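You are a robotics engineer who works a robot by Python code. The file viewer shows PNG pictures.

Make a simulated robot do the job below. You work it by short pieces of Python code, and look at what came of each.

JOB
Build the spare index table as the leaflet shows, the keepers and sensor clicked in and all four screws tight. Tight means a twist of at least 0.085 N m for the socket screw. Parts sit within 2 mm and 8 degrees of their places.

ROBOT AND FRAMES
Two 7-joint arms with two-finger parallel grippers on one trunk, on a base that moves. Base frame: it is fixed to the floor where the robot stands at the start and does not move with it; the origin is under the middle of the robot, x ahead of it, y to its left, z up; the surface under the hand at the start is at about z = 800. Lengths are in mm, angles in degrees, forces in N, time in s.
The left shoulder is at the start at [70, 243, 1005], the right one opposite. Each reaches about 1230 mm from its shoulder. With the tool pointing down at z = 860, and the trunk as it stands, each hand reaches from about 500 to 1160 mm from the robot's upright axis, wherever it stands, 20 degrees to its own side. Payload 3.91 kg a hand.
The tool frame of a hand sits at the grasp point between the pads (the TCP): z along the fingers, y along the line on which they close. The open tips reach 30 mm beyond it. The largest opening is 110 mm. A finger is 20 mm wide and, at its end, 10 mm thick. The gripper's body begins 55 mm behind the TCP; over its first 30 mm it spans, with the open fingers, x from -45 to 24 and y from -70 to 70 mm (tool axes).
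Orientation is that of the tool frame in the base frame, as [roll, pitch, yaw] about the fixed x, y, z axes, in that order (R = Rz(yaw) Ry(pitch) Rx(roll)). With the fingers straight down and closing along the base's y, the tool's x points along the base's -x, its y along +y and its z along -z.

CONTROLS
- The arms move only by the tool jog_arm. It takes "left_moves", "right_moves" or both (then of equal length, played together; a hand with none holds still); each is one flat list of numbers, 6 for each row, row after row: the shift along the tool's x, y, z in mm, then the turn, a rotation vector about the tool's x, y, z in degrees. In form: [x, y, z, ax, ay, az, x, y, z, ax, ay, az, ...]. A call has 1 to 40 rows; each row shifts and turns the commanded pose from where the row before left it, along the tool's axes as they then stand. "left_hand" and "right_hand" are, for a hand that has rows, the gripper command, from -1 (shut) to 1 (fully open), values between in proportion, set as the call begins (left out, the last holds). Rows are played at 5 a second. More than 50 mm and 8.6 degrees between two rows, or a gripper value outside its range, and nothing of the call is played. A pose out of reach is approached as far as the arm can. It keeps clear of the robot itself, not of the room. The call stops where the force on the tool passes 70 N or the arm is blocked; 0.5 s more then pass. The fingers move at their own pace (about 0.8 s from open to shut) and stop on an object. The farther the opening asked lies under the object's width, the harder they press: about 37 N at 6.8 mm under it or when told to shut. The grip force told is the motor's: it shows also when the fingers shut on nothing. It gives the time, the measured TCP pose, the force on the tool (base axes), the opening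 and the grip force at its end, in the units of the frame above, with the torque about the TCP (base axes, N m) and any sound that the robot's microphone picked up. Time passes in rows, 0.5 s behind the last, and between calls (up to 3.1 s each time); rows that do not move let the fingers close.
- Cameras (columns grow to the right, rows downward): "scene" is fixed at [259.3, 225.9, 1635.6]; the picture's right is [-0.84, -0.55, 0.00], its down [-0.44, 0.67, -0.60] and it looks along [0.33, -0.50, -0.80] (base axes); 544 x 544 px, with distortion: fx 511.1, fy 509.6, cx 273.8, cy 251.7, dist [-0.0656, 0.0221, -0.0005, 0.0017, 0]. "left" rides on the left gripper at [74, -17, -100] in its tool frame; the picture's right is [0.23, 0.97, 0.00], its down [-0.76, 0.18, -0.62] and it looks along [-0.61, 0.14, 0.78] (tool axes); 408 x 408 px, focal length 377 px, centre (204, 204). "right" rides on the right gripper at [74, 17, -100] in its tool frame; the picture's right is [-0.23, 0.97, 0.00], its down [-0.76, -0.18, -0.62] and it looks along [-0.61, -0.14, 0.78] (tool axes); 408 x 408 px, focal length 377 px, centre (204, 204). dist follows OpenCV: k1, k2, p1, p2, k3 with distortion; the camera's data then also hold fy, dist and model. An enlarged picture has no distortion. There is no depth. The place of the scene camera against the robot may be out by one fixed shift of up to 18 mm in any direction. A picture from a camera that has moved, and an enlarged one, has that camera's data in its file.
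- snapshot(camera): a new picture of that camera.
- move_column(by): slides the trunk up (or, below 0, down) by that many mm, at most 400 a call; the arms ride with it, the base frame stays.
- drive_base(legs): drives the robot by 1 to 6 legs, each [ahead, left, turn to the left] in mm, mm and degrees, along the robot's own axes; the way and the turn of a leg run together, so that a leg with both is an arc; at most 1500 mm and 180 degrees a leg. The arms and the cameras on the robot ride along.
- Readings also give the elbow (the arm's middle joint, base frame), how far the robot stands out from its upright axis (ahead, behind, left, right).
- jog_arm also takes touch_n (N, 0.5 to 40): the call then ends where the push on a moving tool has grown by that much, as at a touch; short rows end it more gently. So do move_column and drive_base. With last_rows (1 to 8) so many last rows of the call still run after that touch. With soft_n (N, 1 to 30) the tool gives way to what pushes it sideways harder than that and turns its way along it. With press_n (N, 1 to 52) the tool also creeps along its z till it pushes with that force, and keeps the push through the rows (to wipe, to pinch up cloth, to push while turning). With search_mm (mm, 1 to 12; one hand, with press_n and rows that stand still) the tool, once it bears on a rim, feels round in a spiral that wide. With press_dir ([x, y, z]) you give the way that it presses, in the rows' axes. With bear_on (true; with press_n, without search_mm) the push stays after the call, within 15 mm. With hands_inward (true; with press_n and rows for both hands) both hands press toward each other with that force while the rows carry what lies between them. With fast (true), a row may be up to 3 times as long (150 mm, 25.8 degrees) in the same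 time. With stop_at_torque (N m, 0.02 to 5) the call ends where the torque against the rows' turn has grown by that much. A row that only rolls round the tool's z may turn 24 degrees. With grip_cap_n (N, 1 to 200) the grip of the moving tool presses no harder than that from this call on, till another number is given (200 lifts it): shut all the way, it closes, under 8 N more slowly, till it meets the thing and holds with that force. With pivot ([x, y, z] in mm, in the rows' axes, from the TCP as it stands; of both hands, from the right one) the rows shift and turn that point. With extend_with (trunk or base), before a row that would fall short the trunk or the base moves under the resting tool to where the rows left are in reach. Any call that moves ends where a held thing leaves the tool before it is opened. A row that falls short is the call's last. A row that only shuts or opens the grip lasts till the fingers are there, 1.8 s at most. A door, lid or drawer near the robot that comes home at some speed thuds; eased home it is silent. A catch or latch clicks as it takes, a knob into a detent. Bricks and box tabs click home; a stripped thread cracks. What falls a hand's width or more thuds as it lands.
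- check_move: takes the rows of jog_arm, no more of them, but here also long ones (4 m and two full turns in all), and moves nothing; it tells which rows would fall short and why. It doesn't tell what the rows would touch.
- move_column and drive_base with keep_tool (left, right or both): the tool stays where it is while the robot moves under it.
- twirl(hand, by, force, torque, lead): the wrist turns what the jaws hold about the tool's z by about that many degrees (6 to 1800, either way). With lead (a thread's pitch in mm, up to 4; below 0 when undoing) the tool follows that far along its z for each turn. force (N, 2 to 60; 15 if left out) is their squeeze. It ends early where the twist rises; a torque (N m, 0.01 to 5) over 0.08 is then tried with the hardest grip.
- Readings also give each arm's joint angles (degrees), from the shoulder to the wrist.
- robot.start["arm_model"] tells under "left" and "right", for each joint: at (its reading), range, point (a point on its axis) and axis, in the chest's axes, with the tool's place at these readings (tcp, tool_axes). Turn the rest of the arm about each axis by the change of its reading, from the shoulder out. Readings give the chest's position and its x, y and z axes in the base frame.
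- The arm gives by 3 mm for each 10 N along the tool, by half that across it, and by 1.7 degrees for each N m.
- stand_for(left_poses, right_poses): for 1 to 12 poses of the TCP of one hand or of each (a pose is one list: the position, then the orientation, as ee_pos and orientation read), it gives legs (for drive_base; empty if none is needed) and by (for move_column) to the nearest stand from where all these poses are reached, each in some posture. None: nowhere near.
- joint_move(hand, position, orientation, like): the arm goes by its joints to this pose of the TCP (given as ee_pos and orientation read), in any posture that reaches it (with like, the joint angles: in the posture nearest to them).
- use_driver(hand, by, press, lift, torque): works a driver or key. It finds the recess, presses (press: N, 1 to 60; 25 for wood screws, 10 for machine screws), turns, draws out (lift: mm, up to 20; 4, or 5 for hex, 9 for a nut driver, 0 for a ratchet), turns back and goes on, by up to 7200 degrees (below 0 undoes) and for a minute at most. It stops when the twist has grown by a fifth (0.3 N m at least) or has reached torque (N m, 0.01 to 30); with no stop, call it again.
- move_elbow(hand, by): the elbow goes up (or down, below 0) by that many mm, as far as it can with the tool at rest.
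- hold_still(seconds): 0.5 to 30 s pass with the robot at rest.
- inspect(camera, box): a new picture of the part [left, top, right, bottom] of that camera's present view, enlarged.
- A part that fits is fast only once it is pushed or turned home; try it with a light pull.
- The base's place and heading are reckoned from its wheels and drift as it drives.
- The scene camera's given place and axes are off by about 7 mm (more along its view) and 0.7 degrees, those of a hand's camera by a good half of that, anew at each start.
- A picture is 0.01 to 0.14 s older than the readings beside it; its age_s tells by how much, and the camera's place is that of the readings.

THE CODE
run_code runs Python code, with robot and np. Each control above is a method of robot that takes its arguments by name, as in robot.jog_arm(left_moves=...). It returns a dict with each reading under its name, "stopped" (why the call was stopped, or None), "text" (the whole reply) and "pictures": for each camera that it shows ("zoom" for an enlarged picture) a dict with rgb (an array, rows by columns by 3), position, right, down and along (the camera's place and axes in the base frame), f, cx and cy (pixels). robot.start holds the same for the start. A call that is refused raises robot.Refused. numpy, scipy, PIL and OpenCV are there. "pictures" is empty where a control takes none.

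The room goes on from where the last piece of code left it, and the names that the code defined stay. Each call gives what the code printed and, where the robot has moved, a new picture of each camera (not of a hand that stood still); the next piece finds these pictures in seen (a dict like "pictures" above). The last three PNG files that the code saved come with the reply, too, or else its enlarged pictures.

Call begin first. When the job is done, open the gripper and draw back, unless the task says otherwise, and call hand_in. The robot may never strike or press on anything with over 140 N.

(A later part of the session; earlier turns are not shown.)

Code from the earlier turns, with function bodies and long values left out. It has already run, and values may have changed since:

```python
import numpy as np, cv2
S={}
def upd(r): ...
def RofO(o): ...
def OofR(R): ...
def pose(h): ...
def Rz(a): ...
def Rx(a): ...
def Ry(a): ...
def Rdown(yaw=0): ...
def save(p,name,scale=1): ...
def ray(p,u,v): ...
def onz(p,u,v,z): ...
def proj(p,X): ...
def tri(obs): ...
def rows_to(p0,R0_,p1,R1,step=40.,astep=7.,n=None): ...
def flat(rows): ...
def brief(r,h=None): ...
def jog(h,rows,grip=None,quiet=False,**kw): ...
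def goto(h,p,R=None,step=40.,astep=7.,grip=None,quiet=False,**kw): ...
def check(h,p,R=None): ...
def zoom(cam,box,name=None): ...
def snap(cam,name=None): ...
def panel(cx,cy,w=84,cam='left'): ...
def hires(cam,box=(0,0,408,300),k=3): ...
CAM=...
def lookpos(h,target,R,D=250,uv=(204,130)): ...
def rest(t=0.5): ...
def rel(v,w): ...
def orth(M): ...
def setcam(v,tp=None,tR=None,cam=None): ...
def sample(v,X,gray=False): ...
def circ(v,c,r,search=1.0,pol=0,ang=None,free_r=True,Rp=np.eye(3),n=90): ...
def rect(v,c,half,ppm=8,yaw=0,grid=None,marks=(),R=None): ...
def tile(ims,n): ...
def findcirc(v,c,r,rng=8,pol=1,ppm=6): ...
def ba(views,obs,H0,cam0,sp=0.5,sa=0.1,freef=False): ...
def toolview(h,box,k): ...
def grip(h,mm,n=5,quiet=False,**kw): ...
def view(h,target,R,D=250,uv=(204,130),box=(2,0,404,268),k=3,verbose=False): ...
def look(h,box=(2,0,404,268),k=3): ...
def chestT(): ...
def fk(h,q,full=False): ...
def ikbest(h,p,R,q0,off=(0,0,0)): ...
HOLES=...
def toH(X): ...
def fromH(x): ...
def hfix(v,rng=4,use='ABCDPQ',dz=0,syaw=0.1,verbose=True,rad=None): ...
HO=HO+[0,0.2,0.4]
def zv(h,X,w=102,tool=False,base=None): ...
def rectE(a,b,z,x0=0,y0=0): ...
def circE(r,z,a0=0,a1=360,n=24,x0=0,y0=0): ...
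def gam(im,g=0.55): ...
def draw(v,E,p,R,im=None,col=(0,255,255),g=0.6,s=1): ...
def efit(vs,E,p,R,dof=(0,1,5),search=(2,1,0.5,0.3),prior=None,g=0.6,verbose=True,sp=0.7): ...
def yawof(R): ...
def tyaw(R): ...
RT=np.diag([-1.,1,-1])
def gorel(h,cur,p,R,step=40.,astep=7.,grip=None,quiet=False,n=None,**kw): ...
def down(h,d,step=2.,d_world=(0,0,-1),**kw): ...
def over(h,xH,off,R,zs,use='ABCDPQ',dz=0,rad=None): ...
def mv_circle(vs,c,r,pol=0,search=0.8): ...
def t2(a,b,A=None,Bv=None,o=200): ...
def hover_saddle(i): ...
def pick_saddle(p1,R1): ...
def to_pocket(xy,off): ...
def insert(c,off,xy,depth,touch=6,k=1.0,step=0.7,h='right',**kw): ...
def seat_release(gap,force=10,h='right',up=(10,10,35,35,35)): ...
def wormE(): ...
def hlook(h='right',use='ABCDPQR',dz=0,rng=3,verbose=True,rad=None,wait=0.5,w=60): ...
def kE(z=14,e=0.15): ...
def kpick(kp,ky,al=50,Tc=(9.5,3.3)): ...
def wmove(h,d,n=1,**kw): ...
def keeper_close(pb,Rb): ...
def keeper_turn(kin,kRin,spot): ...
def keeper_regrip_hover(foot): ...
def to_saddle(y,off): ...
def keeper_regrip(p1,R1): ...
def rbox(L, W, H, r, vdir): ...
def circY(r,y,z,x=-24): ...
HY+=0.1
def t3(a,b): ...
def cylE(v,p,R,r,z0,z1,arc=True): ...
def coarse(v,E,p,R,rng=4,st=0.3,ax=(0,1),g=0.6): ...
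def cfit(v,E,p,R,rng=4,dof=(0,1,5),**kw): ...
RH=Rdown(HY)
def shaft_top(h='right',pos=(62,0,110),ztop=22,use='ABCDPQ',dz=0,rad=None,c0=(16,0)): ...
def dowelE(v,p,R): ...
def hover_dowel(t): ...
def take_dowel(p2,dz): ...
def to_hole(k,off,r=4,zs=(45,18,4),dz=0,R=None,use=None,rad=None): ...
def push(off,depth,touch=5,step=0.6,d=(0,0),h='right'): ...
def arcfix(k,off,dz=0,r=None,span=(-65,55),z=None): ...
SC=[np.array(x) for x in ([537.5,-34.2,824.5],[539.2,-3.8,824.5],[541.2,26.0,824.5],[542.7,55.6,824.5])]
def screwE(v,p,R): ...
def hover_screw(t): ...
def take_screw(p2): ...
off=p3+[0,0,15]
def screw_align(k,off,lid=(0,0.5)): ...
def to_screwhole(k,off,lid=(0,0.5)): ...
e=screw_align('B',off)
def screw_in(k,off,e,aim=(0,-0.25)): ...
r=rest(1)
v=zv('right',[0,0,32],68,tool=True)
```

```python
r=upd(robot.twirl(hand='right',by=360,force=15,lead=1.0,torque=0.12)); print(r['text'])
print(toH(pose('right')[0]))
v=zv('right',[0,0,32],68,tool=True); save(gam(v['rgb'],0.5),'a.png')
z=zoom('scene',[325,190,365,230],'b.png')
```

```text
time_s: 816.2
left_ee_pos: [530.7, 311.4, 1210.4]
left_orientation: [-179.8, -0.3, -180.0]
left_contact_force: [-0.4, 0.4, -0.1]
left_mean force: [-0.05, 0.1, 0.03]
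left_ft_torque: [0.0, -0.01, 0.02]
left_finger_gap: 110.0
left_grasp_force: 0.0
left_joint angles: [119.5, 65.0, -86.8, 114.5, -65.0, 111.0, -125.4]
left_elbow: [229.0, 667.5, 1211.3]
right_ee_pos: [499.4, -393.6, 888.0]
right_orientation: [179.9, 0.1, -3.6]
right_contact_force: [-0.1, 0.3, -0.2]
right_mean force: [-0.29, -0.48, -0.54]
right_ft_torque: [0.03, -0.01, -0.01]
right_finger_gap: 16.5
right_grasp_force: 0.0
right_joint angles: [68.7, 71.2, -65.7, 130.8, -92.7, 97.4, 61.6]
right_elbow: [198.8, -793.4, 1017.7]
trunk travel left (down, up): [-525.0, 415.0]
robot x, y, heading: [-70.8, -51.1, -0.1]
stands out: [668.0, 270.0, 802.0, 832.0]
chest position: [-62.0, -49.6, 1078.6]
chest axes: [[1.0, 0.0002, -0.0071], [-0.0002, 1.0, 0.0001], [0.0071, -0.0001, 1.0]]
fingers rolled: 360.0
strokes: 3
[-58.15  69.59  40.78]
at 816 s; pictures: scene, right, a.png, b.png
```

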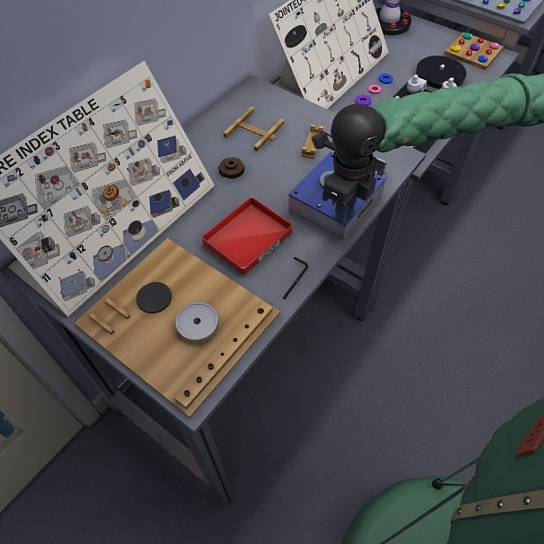

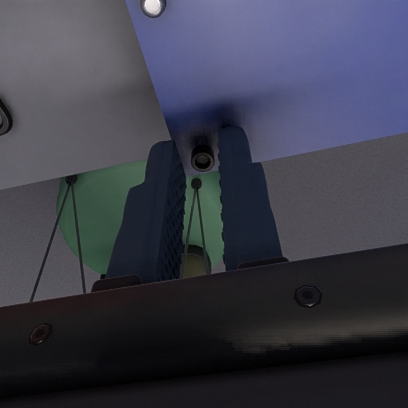

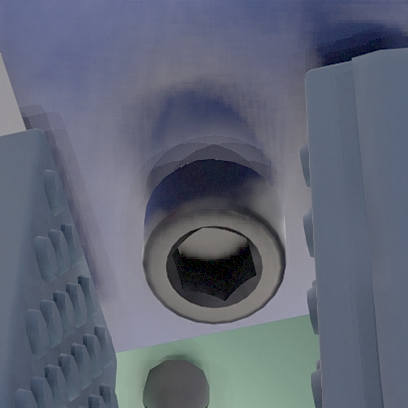

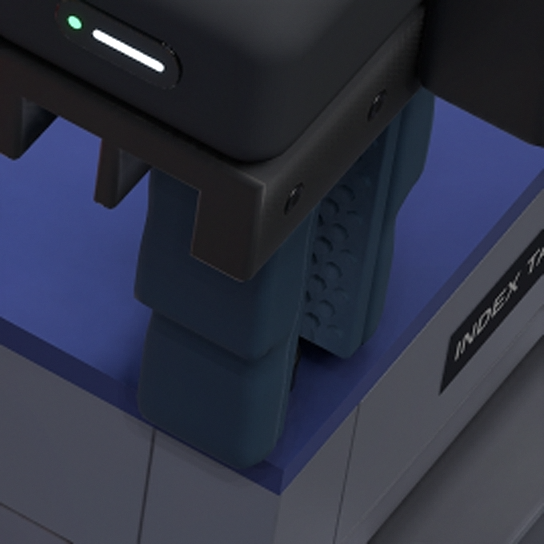

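```python
def head_height(k,z0=14):
    xy=np.array(HOLES[k][0][:2],float); sx,sy=np.sign(xy)
    v=zv('right',fromH([xy[0],xy[1],8]),120)
    Rh=Rz(HY); X=fromH([xy[0],xy[1],z0]); Eh=circE(5,-0.6,0,360,24)
    E=screwE(v,X,Rh); ph,_=cfit(v,E,X,Rh,dof=(0,1),rng=3,verbose=False,sp=0.3)
    EL=[([sx*70,sy*79,6],[sx*70,sy*62,6]),([sx*69,sy*80,6],[sx*52,sy*80,6])]
    pl_,_=cfit(v,EL,HO,Rh,dof=(0,1),rng=3,verbose=False,sp=0.3)
    d=Rh.T@(ph-pl_)-[xy[0],xy[1],0]; u=Rh.T@(v['position']-ph); u/=u[2]
    t=-(d[:2]@u[:2])/(u[:2]@u[:2]); print('head top over the housing',round(z0+t,2),'cross',round(float(np.cross(u[:2],d[:2])/np.linalg.norm(u[:2])),2),'tcp',toH(pose('right')[0]))
    im=draw(v,EL,pl_,Rh,g=0.5); return draw(v,E,ph,Rh,im)
im0=head_height('B')
r=upd(robot.twirl(hand='right',by=1080,force=15,lead=1.0,torque=0.12)); print(r['text'].split('chest axes')[1].split('\n',1)[1],r['stopped']); brief(r,'right')
im1=head_height('B',12)
save(np.hstack([im0,im1]),'a.png')
```

```text
head top over the housing 15.17 cross 0.71 tcp [-58.15  69.59  40.78]
fingers rolled: 1080.0
strokes: 8 None
right: p=[ 499.4 -394.9  887.1] o=[180.    0.3  -4.9] F=[ 0.5 -0.1  0.6] T=[ 0.01 -0.03 -0.01] gap=15.7 g=0.1 t= 878.8   {'fingers rolled': 1080.0, 'strokes': 8}
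head top over the housing 12.9 cross 2.02 tcp [-58.07  68.3   39.88]
at 879 s; pictures: scene, a.png
```

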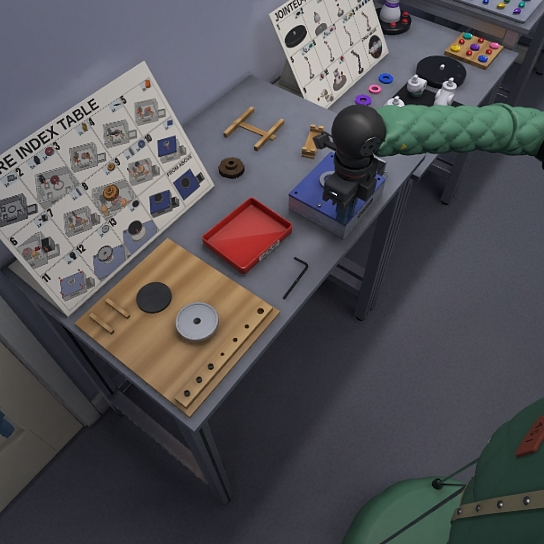

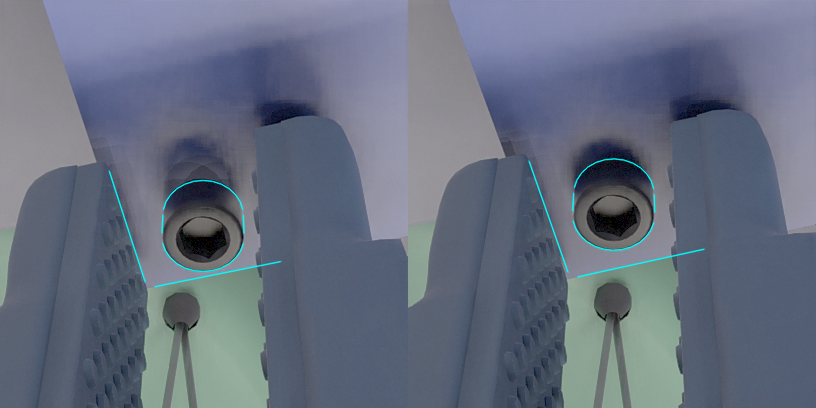

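```python
def recentre(zt=25,tool_dz=0):
    v=zv('right',[0,0,zt+2],80,tool=True); pt=np.array([0,0,float(zt)]); E=screwE(v,pt,RT); p2,R2=cfit(v,E,pt,RT,dof=(0,1),rng=2.5,verbose=False,sp=0.3)
    return p2,draw(v,E,p2,R2,g=0.45)
r=down('right',6,step=0.5,touch_n=2.5,quiet=True); print('touch',r['stopped'] is not None,toH(pose('right')[0]))
wmove('right',[0,0,1.5],quiet=True); rest(); print(toH(pose('right')[0]))
p2,im=recentre(25); print(p2)
def tw(by,torque=0.12,force=15,lead=1.0):
    r=upd(robot.twirl(hand='right',by=by,force=force,lead=lead,torque=torque)); print(r['text'].split('chest axes')[1].split('\n',1)[1].replace('\n',' | '),'| stopped:',r['stopped'],'| tcp',toH(pose('right')[0]),'yaw',round(tyaw(pose('right')[1])),'t',r['time_s']); return r
if np.hypot(p2[0],p2[1])>0.5: jog('right',[[p2[0]*0.7,p2[1]*0.7,0,0,0,0]],quiet=True)
r=tw(540)
p2,im2=recentre(25); print(p2); save(np.hstack([im,im2]),'a.png')
```

```text
touch True [-58.95  69.54  36.38]
[-58.95  67.94  36.48]
[ 0.37 -0.46 25.  ]
fingers rolled: 275.0 | strokes: 6 | stopped: the twist at the wrist rose to the torque asked for | stopped: the twist at the wrist rose to the torque asked for | tcp [-58.36  68.08  38.58] yaw -108 t 920.1
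[ 0.58 -0.25 25.  ]
at 920 s; pictures: scene, right, a.png
```

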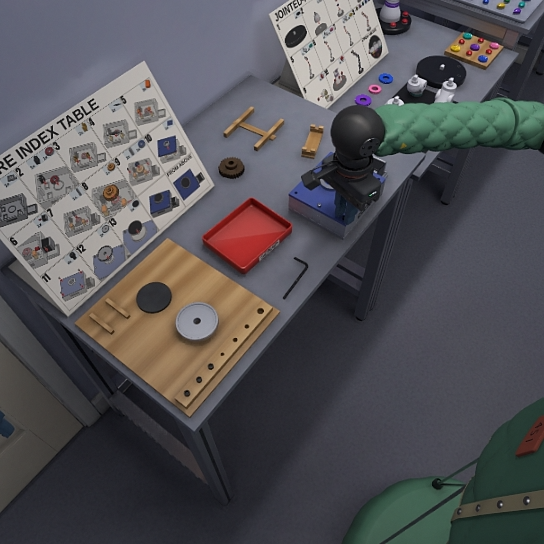

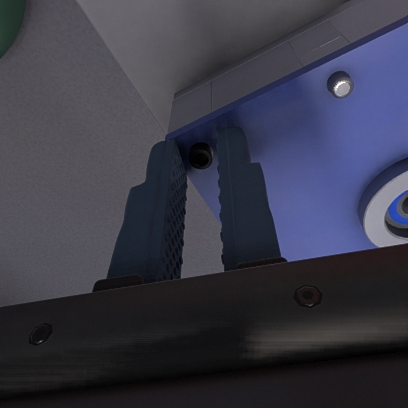

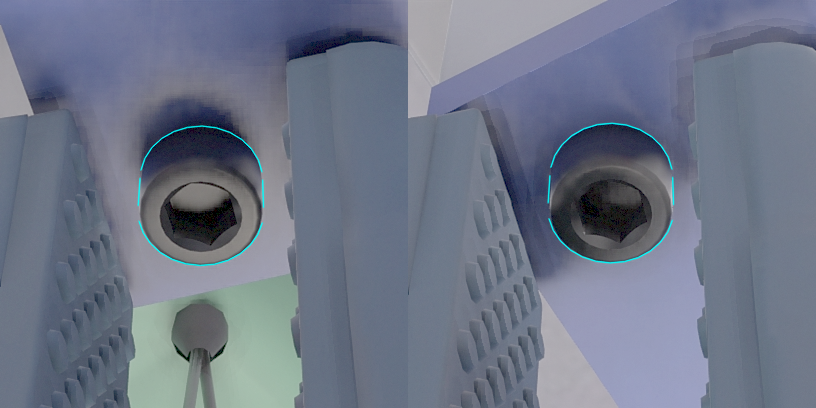

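```python
wmove('right',[0,0,20],n=3,quiet=True); wmove('right',[0,0,70],n=2,quiet=True)
def holes_from_above(keys):
    R=Rdown(HY)@Ry(26); ims=[]
    for k in keys:
        X=fromH(np.array(HOLES[k][0])+[0,0,6])
        goto('right',X-R@CAM['right'][0]+[0,0,235],R,quiet=True); rest()
        v=zv('right',X,60); p,_=cfit(v,circE(3.35,0),X,np.eye(3),dof=(0,1),rng=3,sp=0.3,verbose=False); print(k,toH(p))
        ims.append(gam(rect(v,p,6,28,HY,grid=1),0.5))
    save(tile(ims,4),'a.png')
holes_from_above('ACD'); print(S['right_elbow'],S['right_joint angles'])
```

```text
A [-59.52 -68.68   6.  ]
C [59.18 69.8   6.  ]
D [ 59.96 -69.69   6.  ]
[249.0, -772.0, 1109.7] [96.9, 66.5, -92.9, 95.3, -72.3, 114.4, -144.1]
at 932 s; pictures: scene, right, a.png
```

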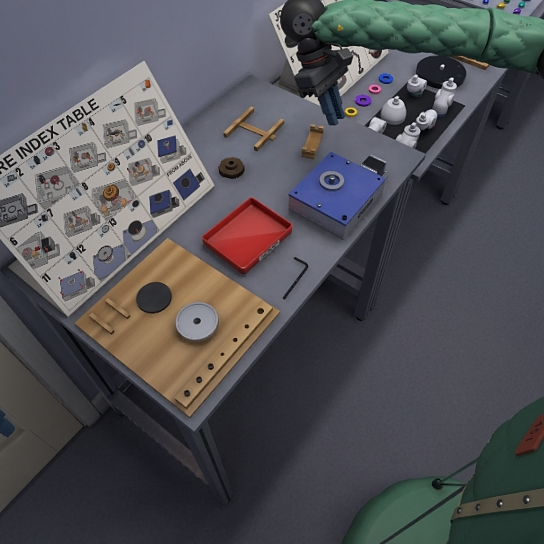

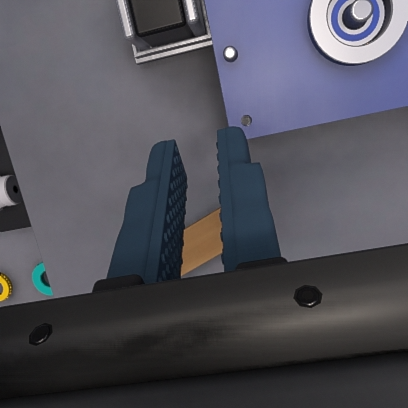

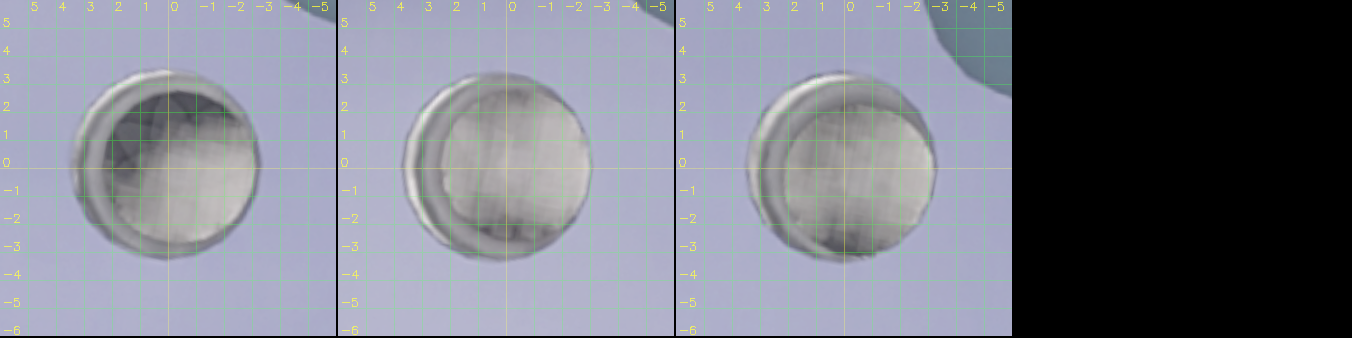

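```python
goto('right',[580,-350,1000],Rdown(0),quiet=True)
p2=hover_screw(SC[1])
if np.hypot(p2[0],p2[1])<2: p3=take_screw(p2)
```

```text
fit dx [ 0.02 -0.15  0.    0.    0.    0.  ] inl 0.92 p [539.82  -4.55 824.5 ] o [0. 0. 0.]
touch True [540.7  -5.  850. ]
[0.0, 0.2, -1.1]
fit dx [ 0.1  -0.13  0.    0.    0.    0.  ] inl 0.86 p [ 0.9   1.27 25.  ] o [180.   0. 180.]
right: p=[539.2  -5.  850.6] o=[-179.8    0.   179.7] F=[ 0.6  0.  -0.4] T=[ 0.   -0.01 -0.04] gap=8.4 g=36.6 t= 945.7   {"right joints allow a turn about the tool's z of": [260.0, -80.0]}
None
fit dx [0.01 0.19 0.   0.   0.   0.  ] inl 0.96 p [-0.31 -0.11 25.  ] o [180.   0. 180.]
at 949 s; pictures: scene, right, a.png, b.png
```

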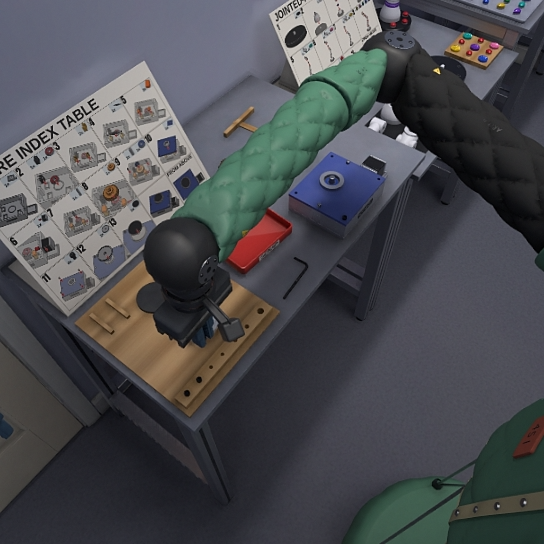

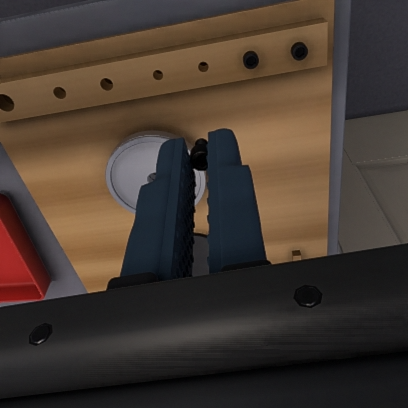

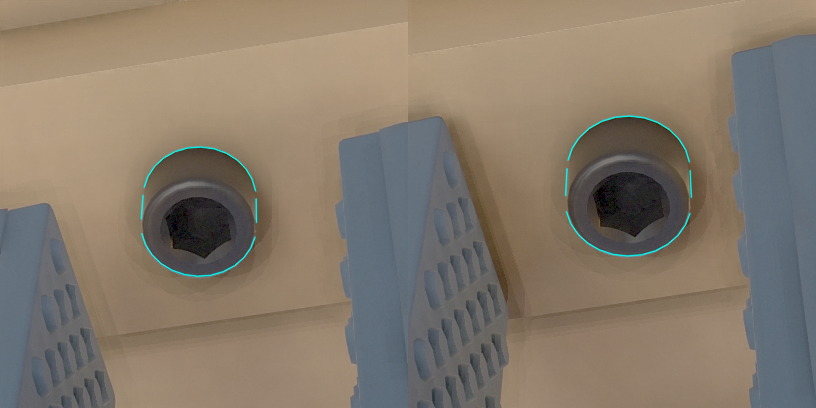

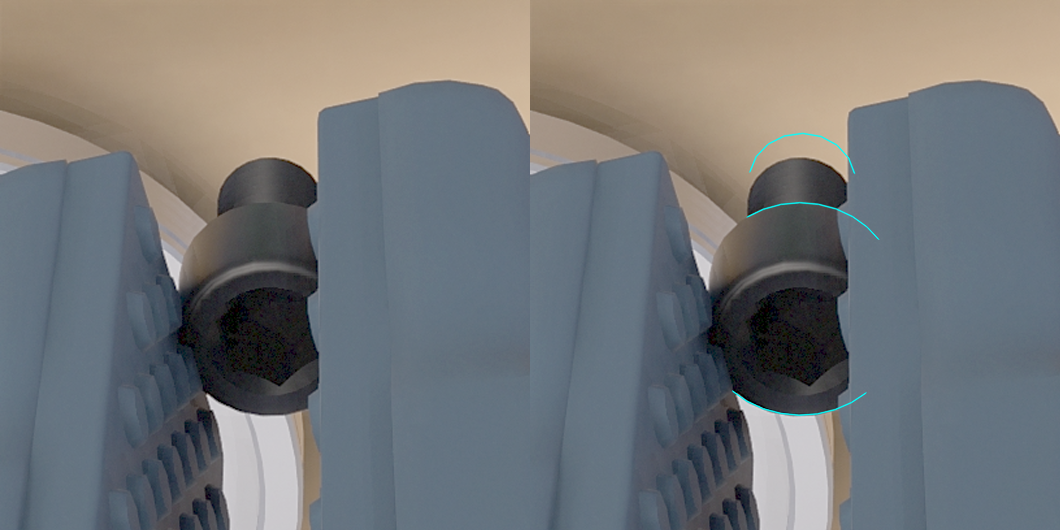

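```python
off=p3+[0,0,15]
e=to_screwhole('D',off,lid=(0.2,0.5)); print(e)
```

```text
fit dx [-0.07 -0.01  0.    0.    0.    0.  ] inl 1.0 p [ 608.32 -538.92  853.22] o [0. 0. 0.]
held point by the hole edge [ 58.97 -69.16  10.08] corr [-0.1  -0.96  0.  ]
[-0.03 -0.16 10.08]
at 959 s; pictures: scene, right, a.png
```

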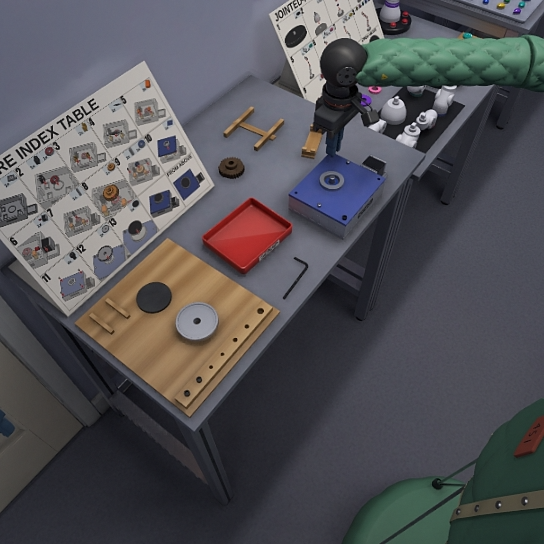

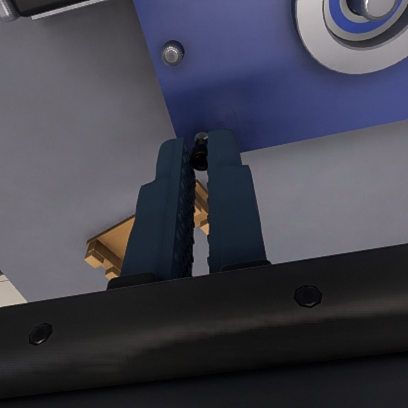

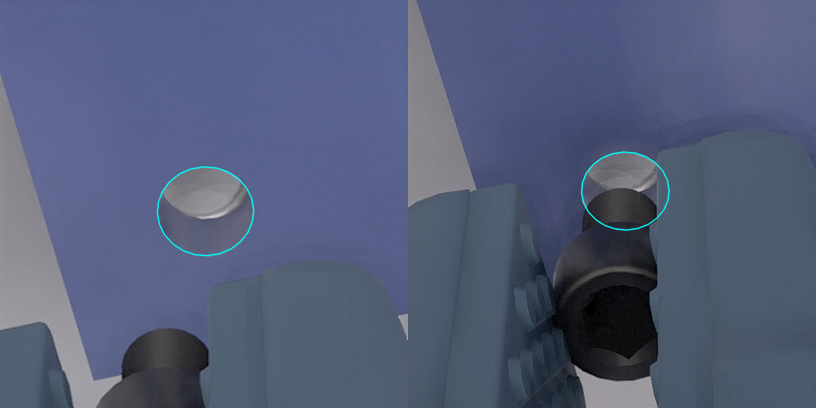

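```python
hp=push(off,13,touch=4,step=0.5)
if hp[2]<2:
    hp=push(off,3,touch=4,step=0.35)
    r=tw(1080)
    p2,im=recentre(25); print(p2); save(im,'a.png')
```

```text
stop None F [-2.5, -1.8, 0.2] T [0.01, 0.12, 0.0] held point (reading) [ 59.32 -67.88   1.88]
stop None F [-1.2, -0.6, -0.8] T [-0.07, 0.02, 0.02] held point (reading) [ 59.32 -67.95   1.88]
fingers rolled: 1080.0 | strokes: 7 | stopped: None | tcp [ 58.91 -68.4   38.38] yaw 176 t 1019.5
[ 0.44  0.03 25.  ]
at 1020 s; pictures: scene, right, a.png
```

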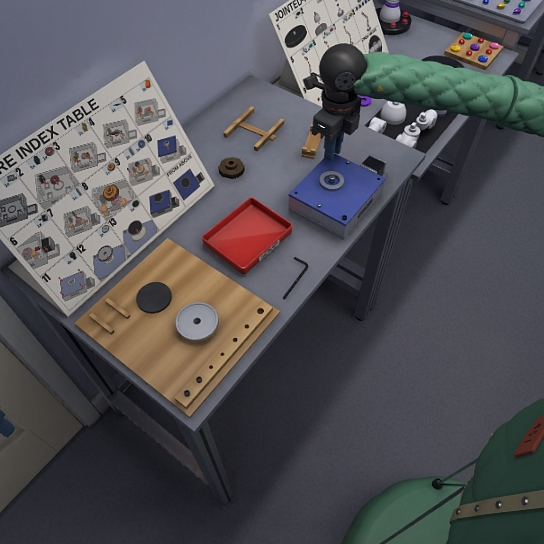

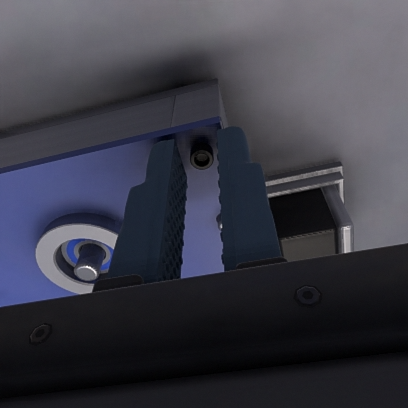

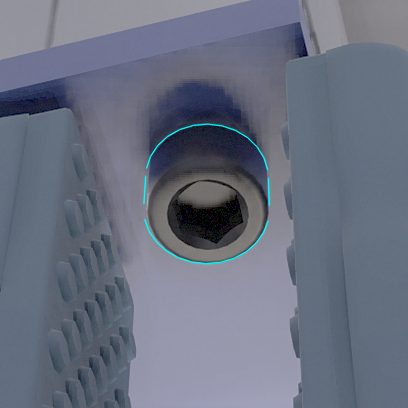

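```python
r=tw(720)
p2,im=recentre(25); print(p2); save(im,'a.png'); print(S['right_elbow'])
```

```text
fingers rolled: 370.0 | strokes: 5 | stopped: the twist at the wrist rose to the torque asked for | stopped: the twist at the wrist rose to the torque asked for | tcp [ 57.88 -69.57  38.88] yaw -166 t 1050.3
[ 1.32  0.3  25.  ]
[182.1, -790.0, 960.3]
at 1050 s; pictures: scene, right, a.png
```

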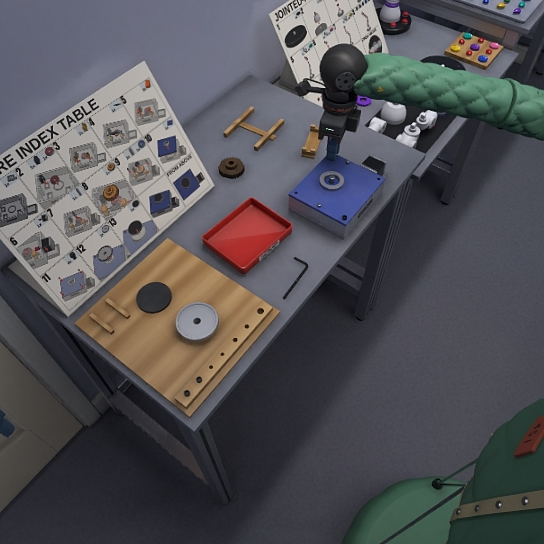

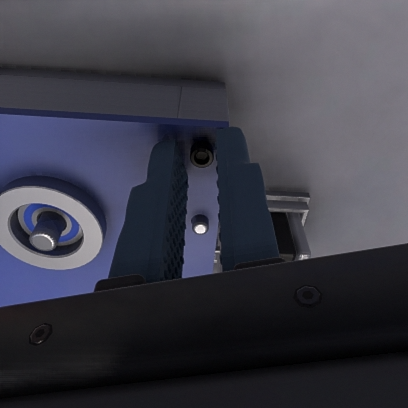

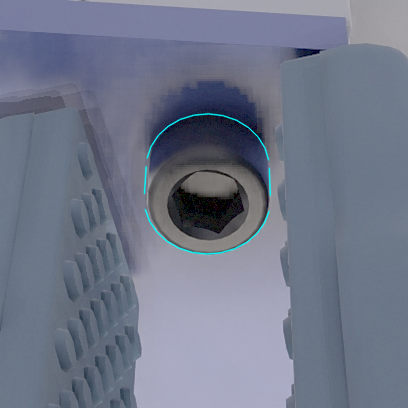

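```python
def leave_screw():
    wmove('right',[0,0,20],n=3,quiet=True); wmove('right',[0,0,80],n=2,quiet=True)
    goto('right',[600,-450,1000],Rdown(-90),quiet=True)
    dz=1150-S['right_elbow'][2]
    if dz>40: r=upd(robot.move_elbow(hand='right',by=float(dz))); print('elbow',r['right_elbow'],r['right_joint angles'])
    goto('right',[580,-350,1000],Rdown(0),quiet=True)
leave_screw()
p2=hover_screw(SC[2])
if np.hypot(p2[0],p2[1])<2: p3=take_screw(p2)
```

```text
elbow [221.6, -783.0, 1151.9] [110.6, 68.6, -100.8, 114.9, -80.1, 94.3, -44.2]
fit dx [-0.02  0.13  0.    0.    0.    0.  ] inl 0.94 p [542.98  23.43 824.5 ] o [0. 0. 0.]
touch True [542.2  26.2 849.3]
[0.2, -0.4, 1.2]
fit dx [ 0.14 -0.19  0.    0.    0.    0.  ] inl 0.81 p [ 1.46  0.01 25.  ] o [180.   0. 180.]
right: p=[540.3  24.2 849.6] o=[179.8   0.1 179.6] F=[ 0.2 -0.3  0. ] T=[-0.01  0.   -0.03] gap=8.2 g=37.2 t= 1072.0   {"right joints allow a turn about the tool's z of": [260.0, -80.0]}
None
fit dx [0.14 0.41 0.   0.   0.   0.  ] inl 0.88 p [-0.74 -0.19 25.  ] o [180.   0. 180.]
at 1076 s; pictures: scene, right, a.png, b.png
```

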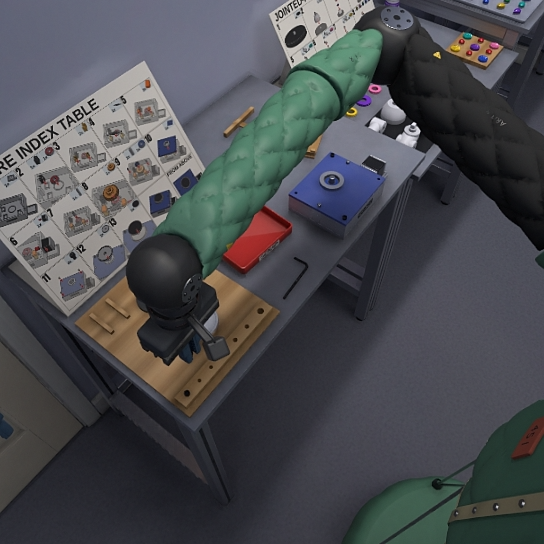

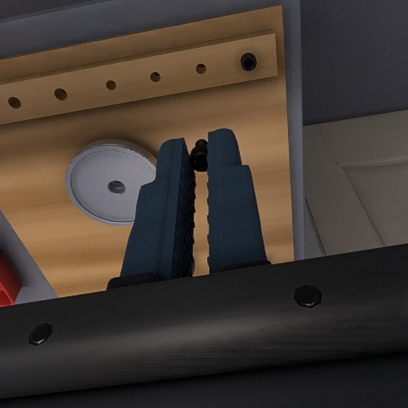

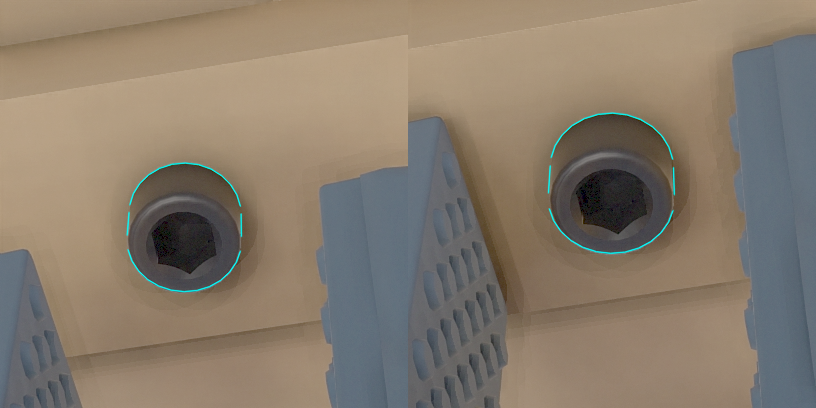

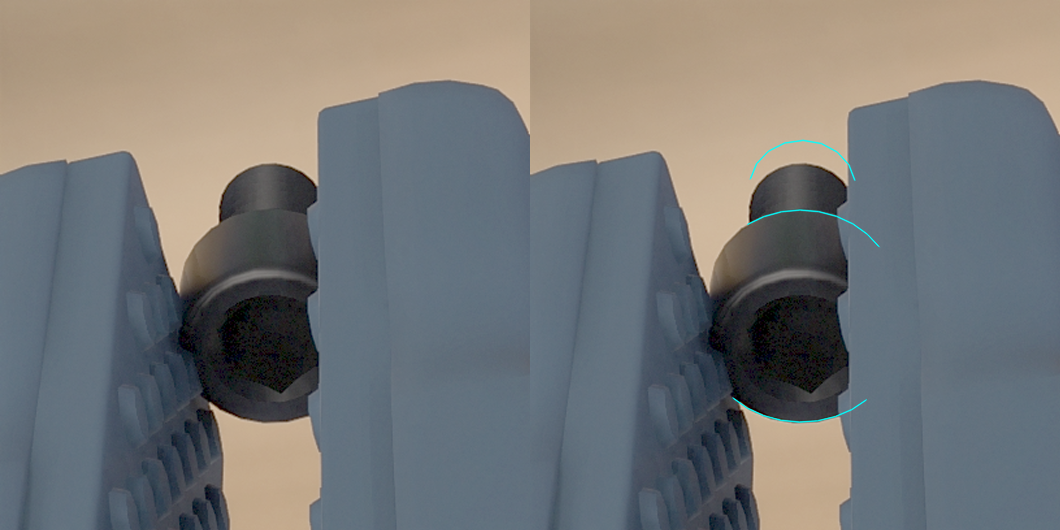

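```python
off=p3+[0.15,0,14.7]
e=to_screwhole('A',off,lid=(0.1,0.35)); print(e)
if np.hypot(e[0],e[1]+0.15)<1.3:
    hp=push(off,13,touch=4,step=0.5,d=(-e[0]*0.7,(-0.15-e[1])*0.7))
    v=zv('right',[0,0,32],68,tool=True); save(gam(v['rgb'],0.5),'b.png')
```

```text
fit dx [ 0.05 -0.05  0.    0.    0.    0.  ] inl 1.0 p [ 490.24 -532.49  853.22] o [0. 0. 0.]
held point by the hole edge [-59.24 -68.7   11.18] corr [-0.87  0.19  0.  ]
[-0.24  0.3  11.18]
stop None F [-3.3, -1.3, -0.9] T [-0.02, 0.08, -0.02] held point (reading) [-57.66 -68.38   1.38]
at 1089 s; pictures: scene, right, a.png, b.png
```

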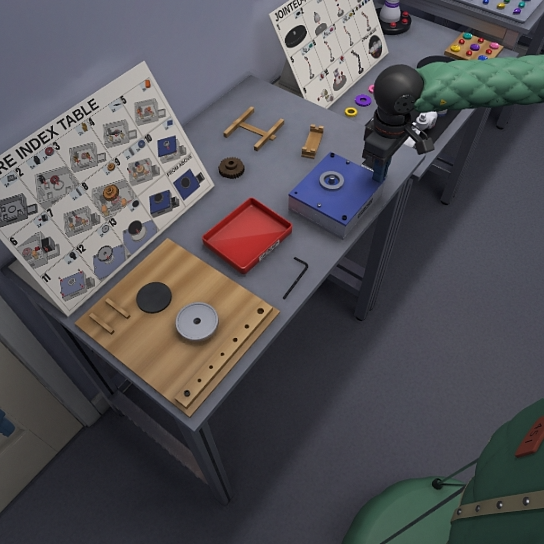

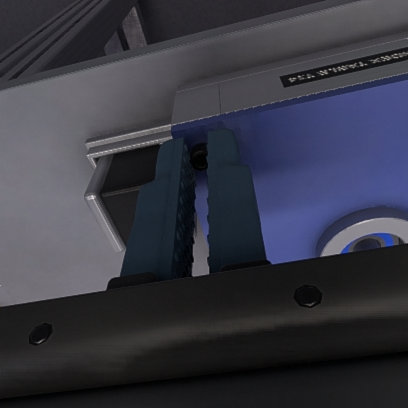

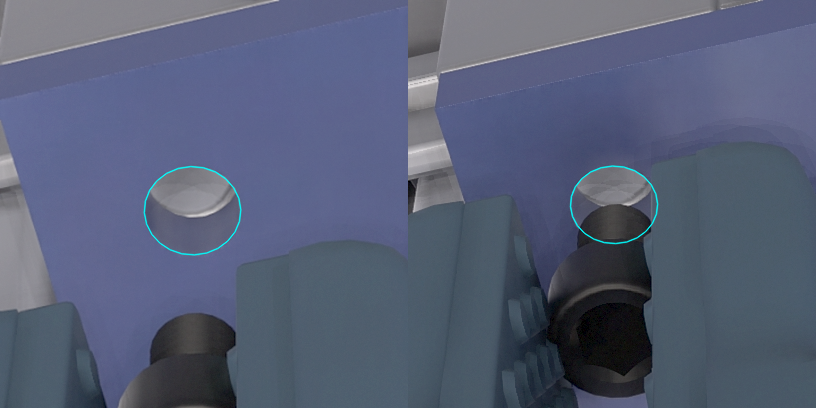

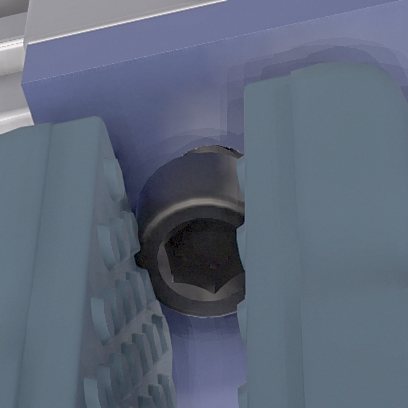

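```python
def run_in():
    F=np.array(rest(0.8)['right_contact_force']); wmove('right',[F[0]*0.13,F[1]*0.13,0],quiet=True)
    push(off,3,touch=4,step=0.35)
    r=tw(1080); p2,im=recentre(25); print(p2)
    if not r['stopped']:
        if np.hypot(p2[0],p2[1])>0.8: jog('right',[[p2[0]*0.5,p2[1]*0.7,0,0,0,0]],quiet=True)
        r=tw(720)
    p2,im2=recentre(25); print(p2); save(np.hstack([im,im2]),'a.png'); print(S['right_elbow'])
run_in()
```

```text
stop None F [-1.7, -0.4, -0.5] T [-0.02, 0.06, 0.0] held point (reading) [-57.66 -68.38   1.28]
fingers rolled: 1000.0 | strokes: 6 | stopped: None | tcp [-57.66 -69.14  39.28] yaw 75 t 1151.0
[ 1.03  0.41 25.  ]
fingers rolled: 466.0 | strokes: 6 | stopped: the twist at the wrist rose to the torque asked for | stopped: the twist at the wrist rose to the torque asked for | tcp [-58.06 -69.16  39.08] yaw -163 t 1198.4
[ 1.67  0.3  25.  ]
[89.5, -821.5, 1008.1]
at 1198 s; pictures: scene, right, a.png
```

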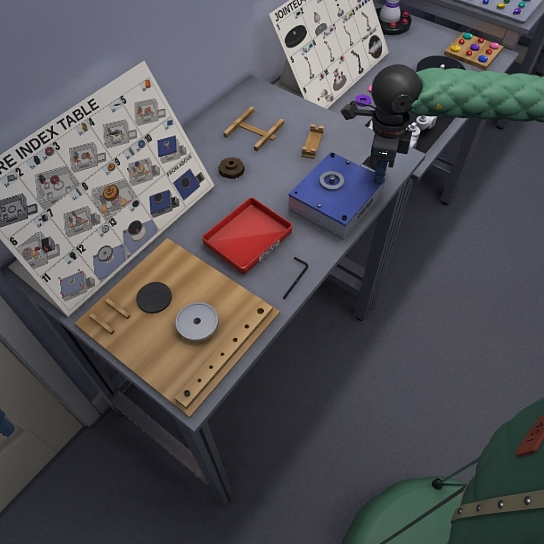

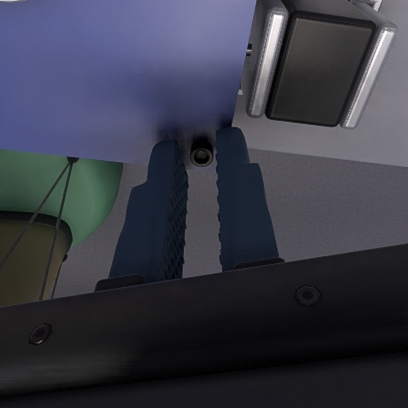

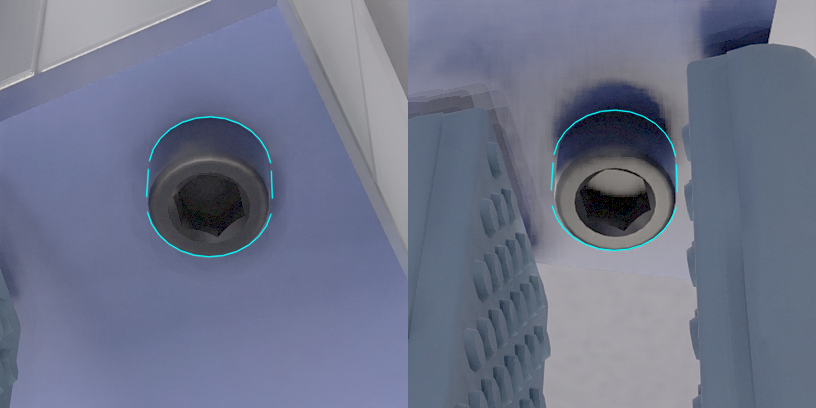

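```python
leave_screw()
p2=hover_screw(SC[3])
assert np.hypot(p2[0],p2[1])<2.2
p3=take_screw(p2)
assert 7<S['right_finger_gap']<10
off=p3+[0.1,0,14.8]
e=to_screwhole('C',off,lid=(0,0.45)); print(e)
```

```text
elbow [222.4, -783.5, 1144.5] [109.5, 68.6, -99.5, 115.1, -80.7, 94.5, -43.3]
fit dx [ 0.12 -0.1   0.    0.    0.    0.  ] inl 0.94 p [543.12  54.   824.5 ] o [0. 0. 0.]
touch True [544.2  56.  849.8]
[0.1, -0.5, -0.1]
fit dx [0.17 0.08 0.   0.   0.   0.  ] inl 0.89 p [ 0.53 -0.32 25.  ] o [180.   0. 180.]
right: p=[542.   54.1 849. ] o=[-179.9    0.1  179.6] F=[-0.5  0.3  0.6] T=[-0.02 -0.01 -0.02] gap=8.0 g=37.4 t= 1219.3   {"right joints allow a turn about the tool's z of": [260.0, -80.0]}
None
fit dx [0.06 0.16 0.   0.   0.   0.  ] inl 0.92 p [-0.36 -0.14 25.  ] o [180.   0. 180.]
fit dx [ 0.09 -0.04  0.    0.    0.    0.  ] inl 1.0 p [ 614.01 -399.45  853.22] o [0. 0. 0.]
held point by the hole edge [58.47 68.84 11.38] corr [-0.62  0.35  0.  ]
[-0.53 -0.16 11.38]
at 1231 s; pictures: scene, right, b.png, a.png
```

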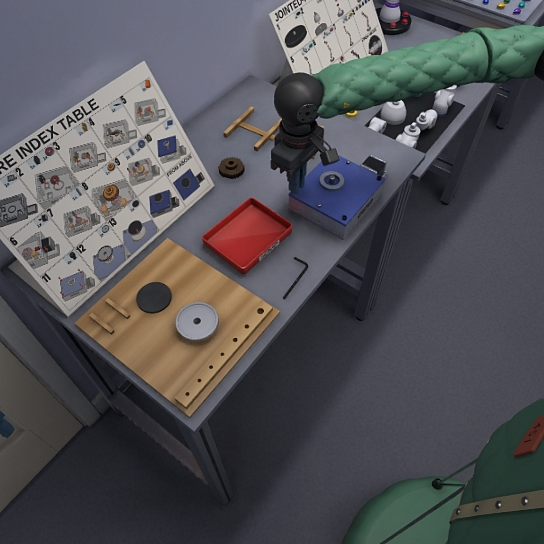

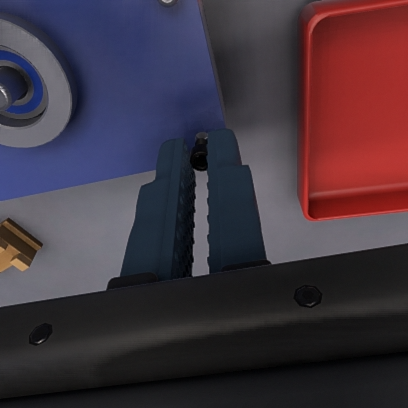

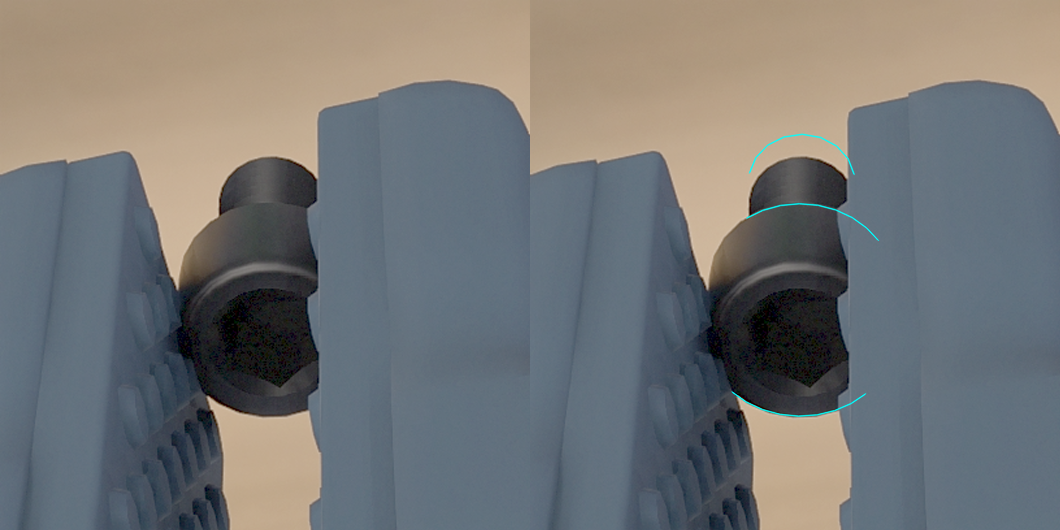

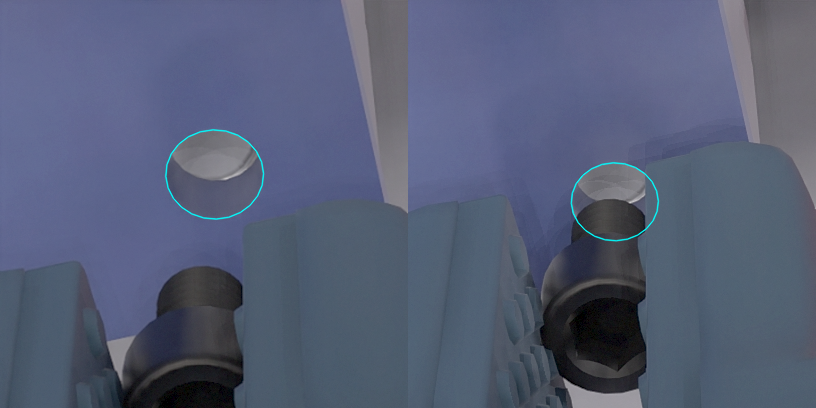

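```python
hp=push(off,13.5,touch=4,step=0.5,d=(0.25,0))
if hp[2]<2.5: run_in()
```

```text
stop None F [0.0, -0.8, -1.7] T [-0.03, 0.03, -0.02] held point (reading) [58.99 69.29  0.38]
stop None F [-0.7, -3.1, 0.9] T [-0.06, -0.02, 0.01] held point (reading) [58.99 69.42  0.38]
fingers rolled: 990.0 | strokes: 6 | stopped: None | tcp [58.68 69.44 38.48] yaw 86 t 1298.3
[ 0.61 -0.5  25.  ]
fingers rolled: 720.0 | strokes: 5 | stopped: None | tcp [58.4  69.12 38.38] yaw 85 t 1344.6
[ 1.68 -0.24 25.  ]
[270.3, -728.9, 901.4]
at 1345 s; pictures: scene, right, a.png
```

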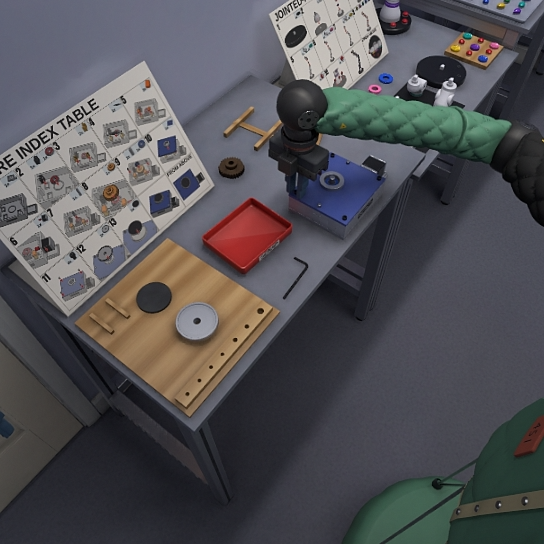

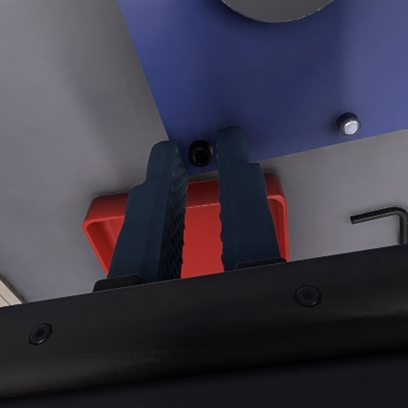

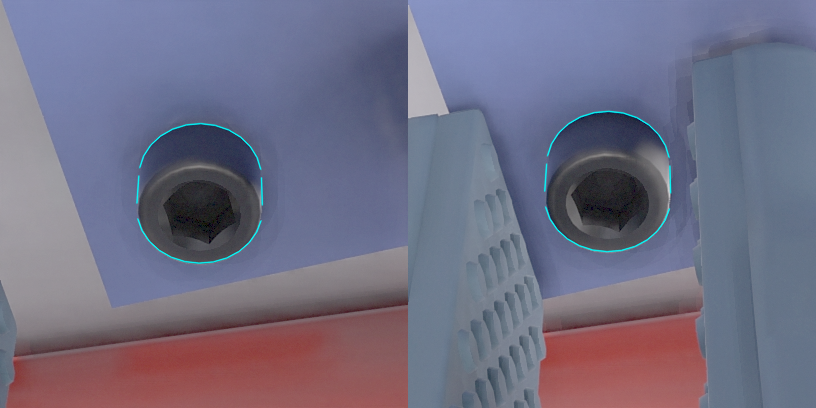

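```python
def regrip_head(yaw=None):
    if yaw is not None: goto('right',pose('right')[0],Rdown(yaw),astep=8,quiet=True)
    r=down('right',6,step=0.5,touch_n=2.5,quiet=True); z0=toH(pose('right')[0])
    wmove('right',[0,0,1.4],quiet=True); rest()
    p2,im=recentre(25.2); print('touch',r['stopped'] is not None,z0,'head',p2,'F',S['right_contact_force'])
    if np.hypot(p2[0],p2[1])>0.45: jog('right',[[p2[0]*0.8,p2[1]*0.8,0,0,0,0]],quiet=True)
    t0=np.mean([rest(0.5)['right_ft_torque'][2] for i in range(4)])
    r=grip('right',0,n=4,quiet=True,grip_cap_n=200); print('gap',r['right_finger_gap'],'grip',r['right_grasp_force'],'F',r['right_contact_force'],'t0',round(t0,3))
    return t0
def headpic(): return gam(zv('right',[0,0,26],50,tool=True)['rgb'],0.4)
def tz(n=5): return float(np.mean([rest(0.5)['right_ft_torque'][2] for i in range(n)]))
wmove('right',[0,0,1.5],quiet=True)
r=upd(robot.move_elbow(hand='right',by=200)); print(r['right_elbow'],r['right_contact_force'],toH(pose('right')[0]))
goto('right',pose('right')[0],Rdown(-200),astep=8,quiet=True)
t0=regrip_head(-120)
ims=[headpic()]
for i in range(8):
    r=jog('right',[[0,0,0,0,0,2]]*3,quiet=True); t=tz(3); print(round(tyaw(pose('right')[1]),1),round(t,3),S['right_contact_force'],r.get('heard'))
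    if abs(t)>0.11: break
ims.append(headpic()); save(np.hstack(ims),'a.png')
```

```text
[261.2, -767.2, 1110.1] [-0.4, -0.1, 0.6] [59.23 70.18 38.38]
touch True [57.73 70.28 36.08] head [ 0.25  0.29 25.2 ] F [-0.5, 0.0, 0.4]
gap 8.8 grip 37.0 F [1.9, 0.8, 0.9] t0 0.008
-126.1 0.033 [3.0, 0.1, 0.0] None
-132.1 -0.027 [2.3, -0.8, -0.6] None
-138.2 -0.03 [1.8, -1.4, -0.9] None
-144.1 0.0 [2.1, -1.4, 1.2] None
-150.1 0.0 [3.0, -0.8, 0.3] None
-156.2 0.013 [2.1, -1.2, 1.2] None
-162.2 0.037 [-1.6, -3.4, 2.5] None
-168.2 0.05 [2.9, -1.4, 0.4] None
at 1378 s; pictures: scene, right, a.png
```

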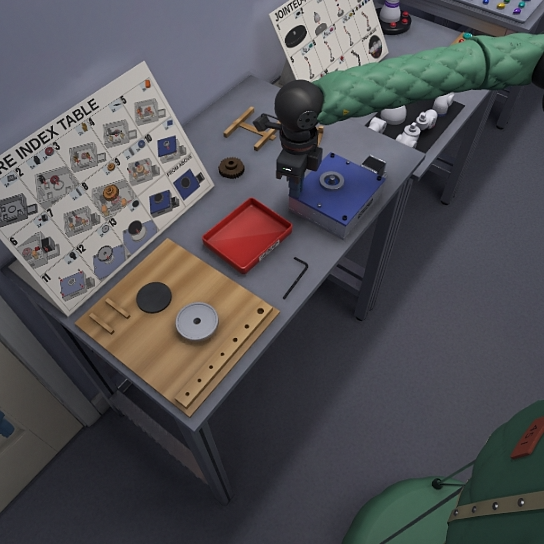

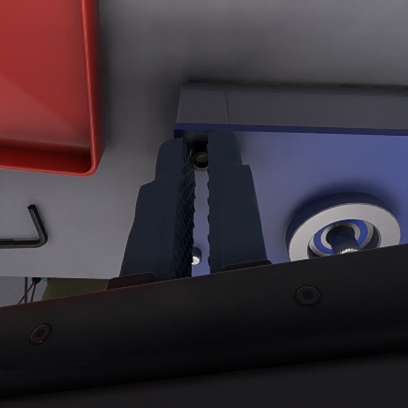

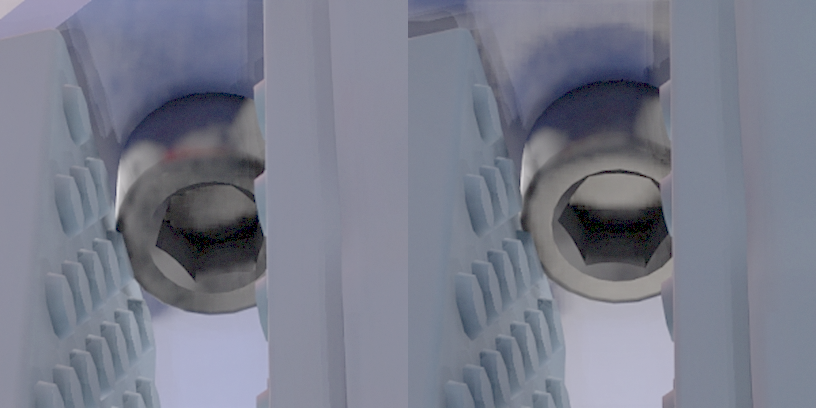

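```python
ims=[headpic()]
for i in range(10):
    r=jog('right',[[0,0,0,0,0,1.5]]*3,quiet=True); t=tz(5); print(round(tyaw(pose('right')[1]),1),round(t,3),S['right_contact_force'],r.get('heard'))
    if i%3==2: ims.append(headpic())
    if abs(t)>0.115: break
ims.append(headpic()); save(tile([i[60:340,60:300] for i in ims],5),'a.png')
```

```text
-172.4 0.042 [2.2, -1.1, -0.3] None
-177.1 0.036 [1.8, -0.9, 0.6] None
178.5 0.04 [2.0, -1.1, -0.6] None
173.9 0.026 [0.9, -1.7, 1.4] None
169.5 0.004 [1.3, 0.1, -0.3] None
164.6 0.01 [-2.2, -3.3, 1.4] None
160.2 -0.01 [2.2, -0.4, 1.9] None
155.7 -0.026 [2.5, -1.2, 1.7] None
151.5 -0.022 [-0.3, -4.3, 2.0] None
146.8 -0.01 [1.1, 0.1, -0.3] None
at 1412 s; pictures: scene, right, a.png
```

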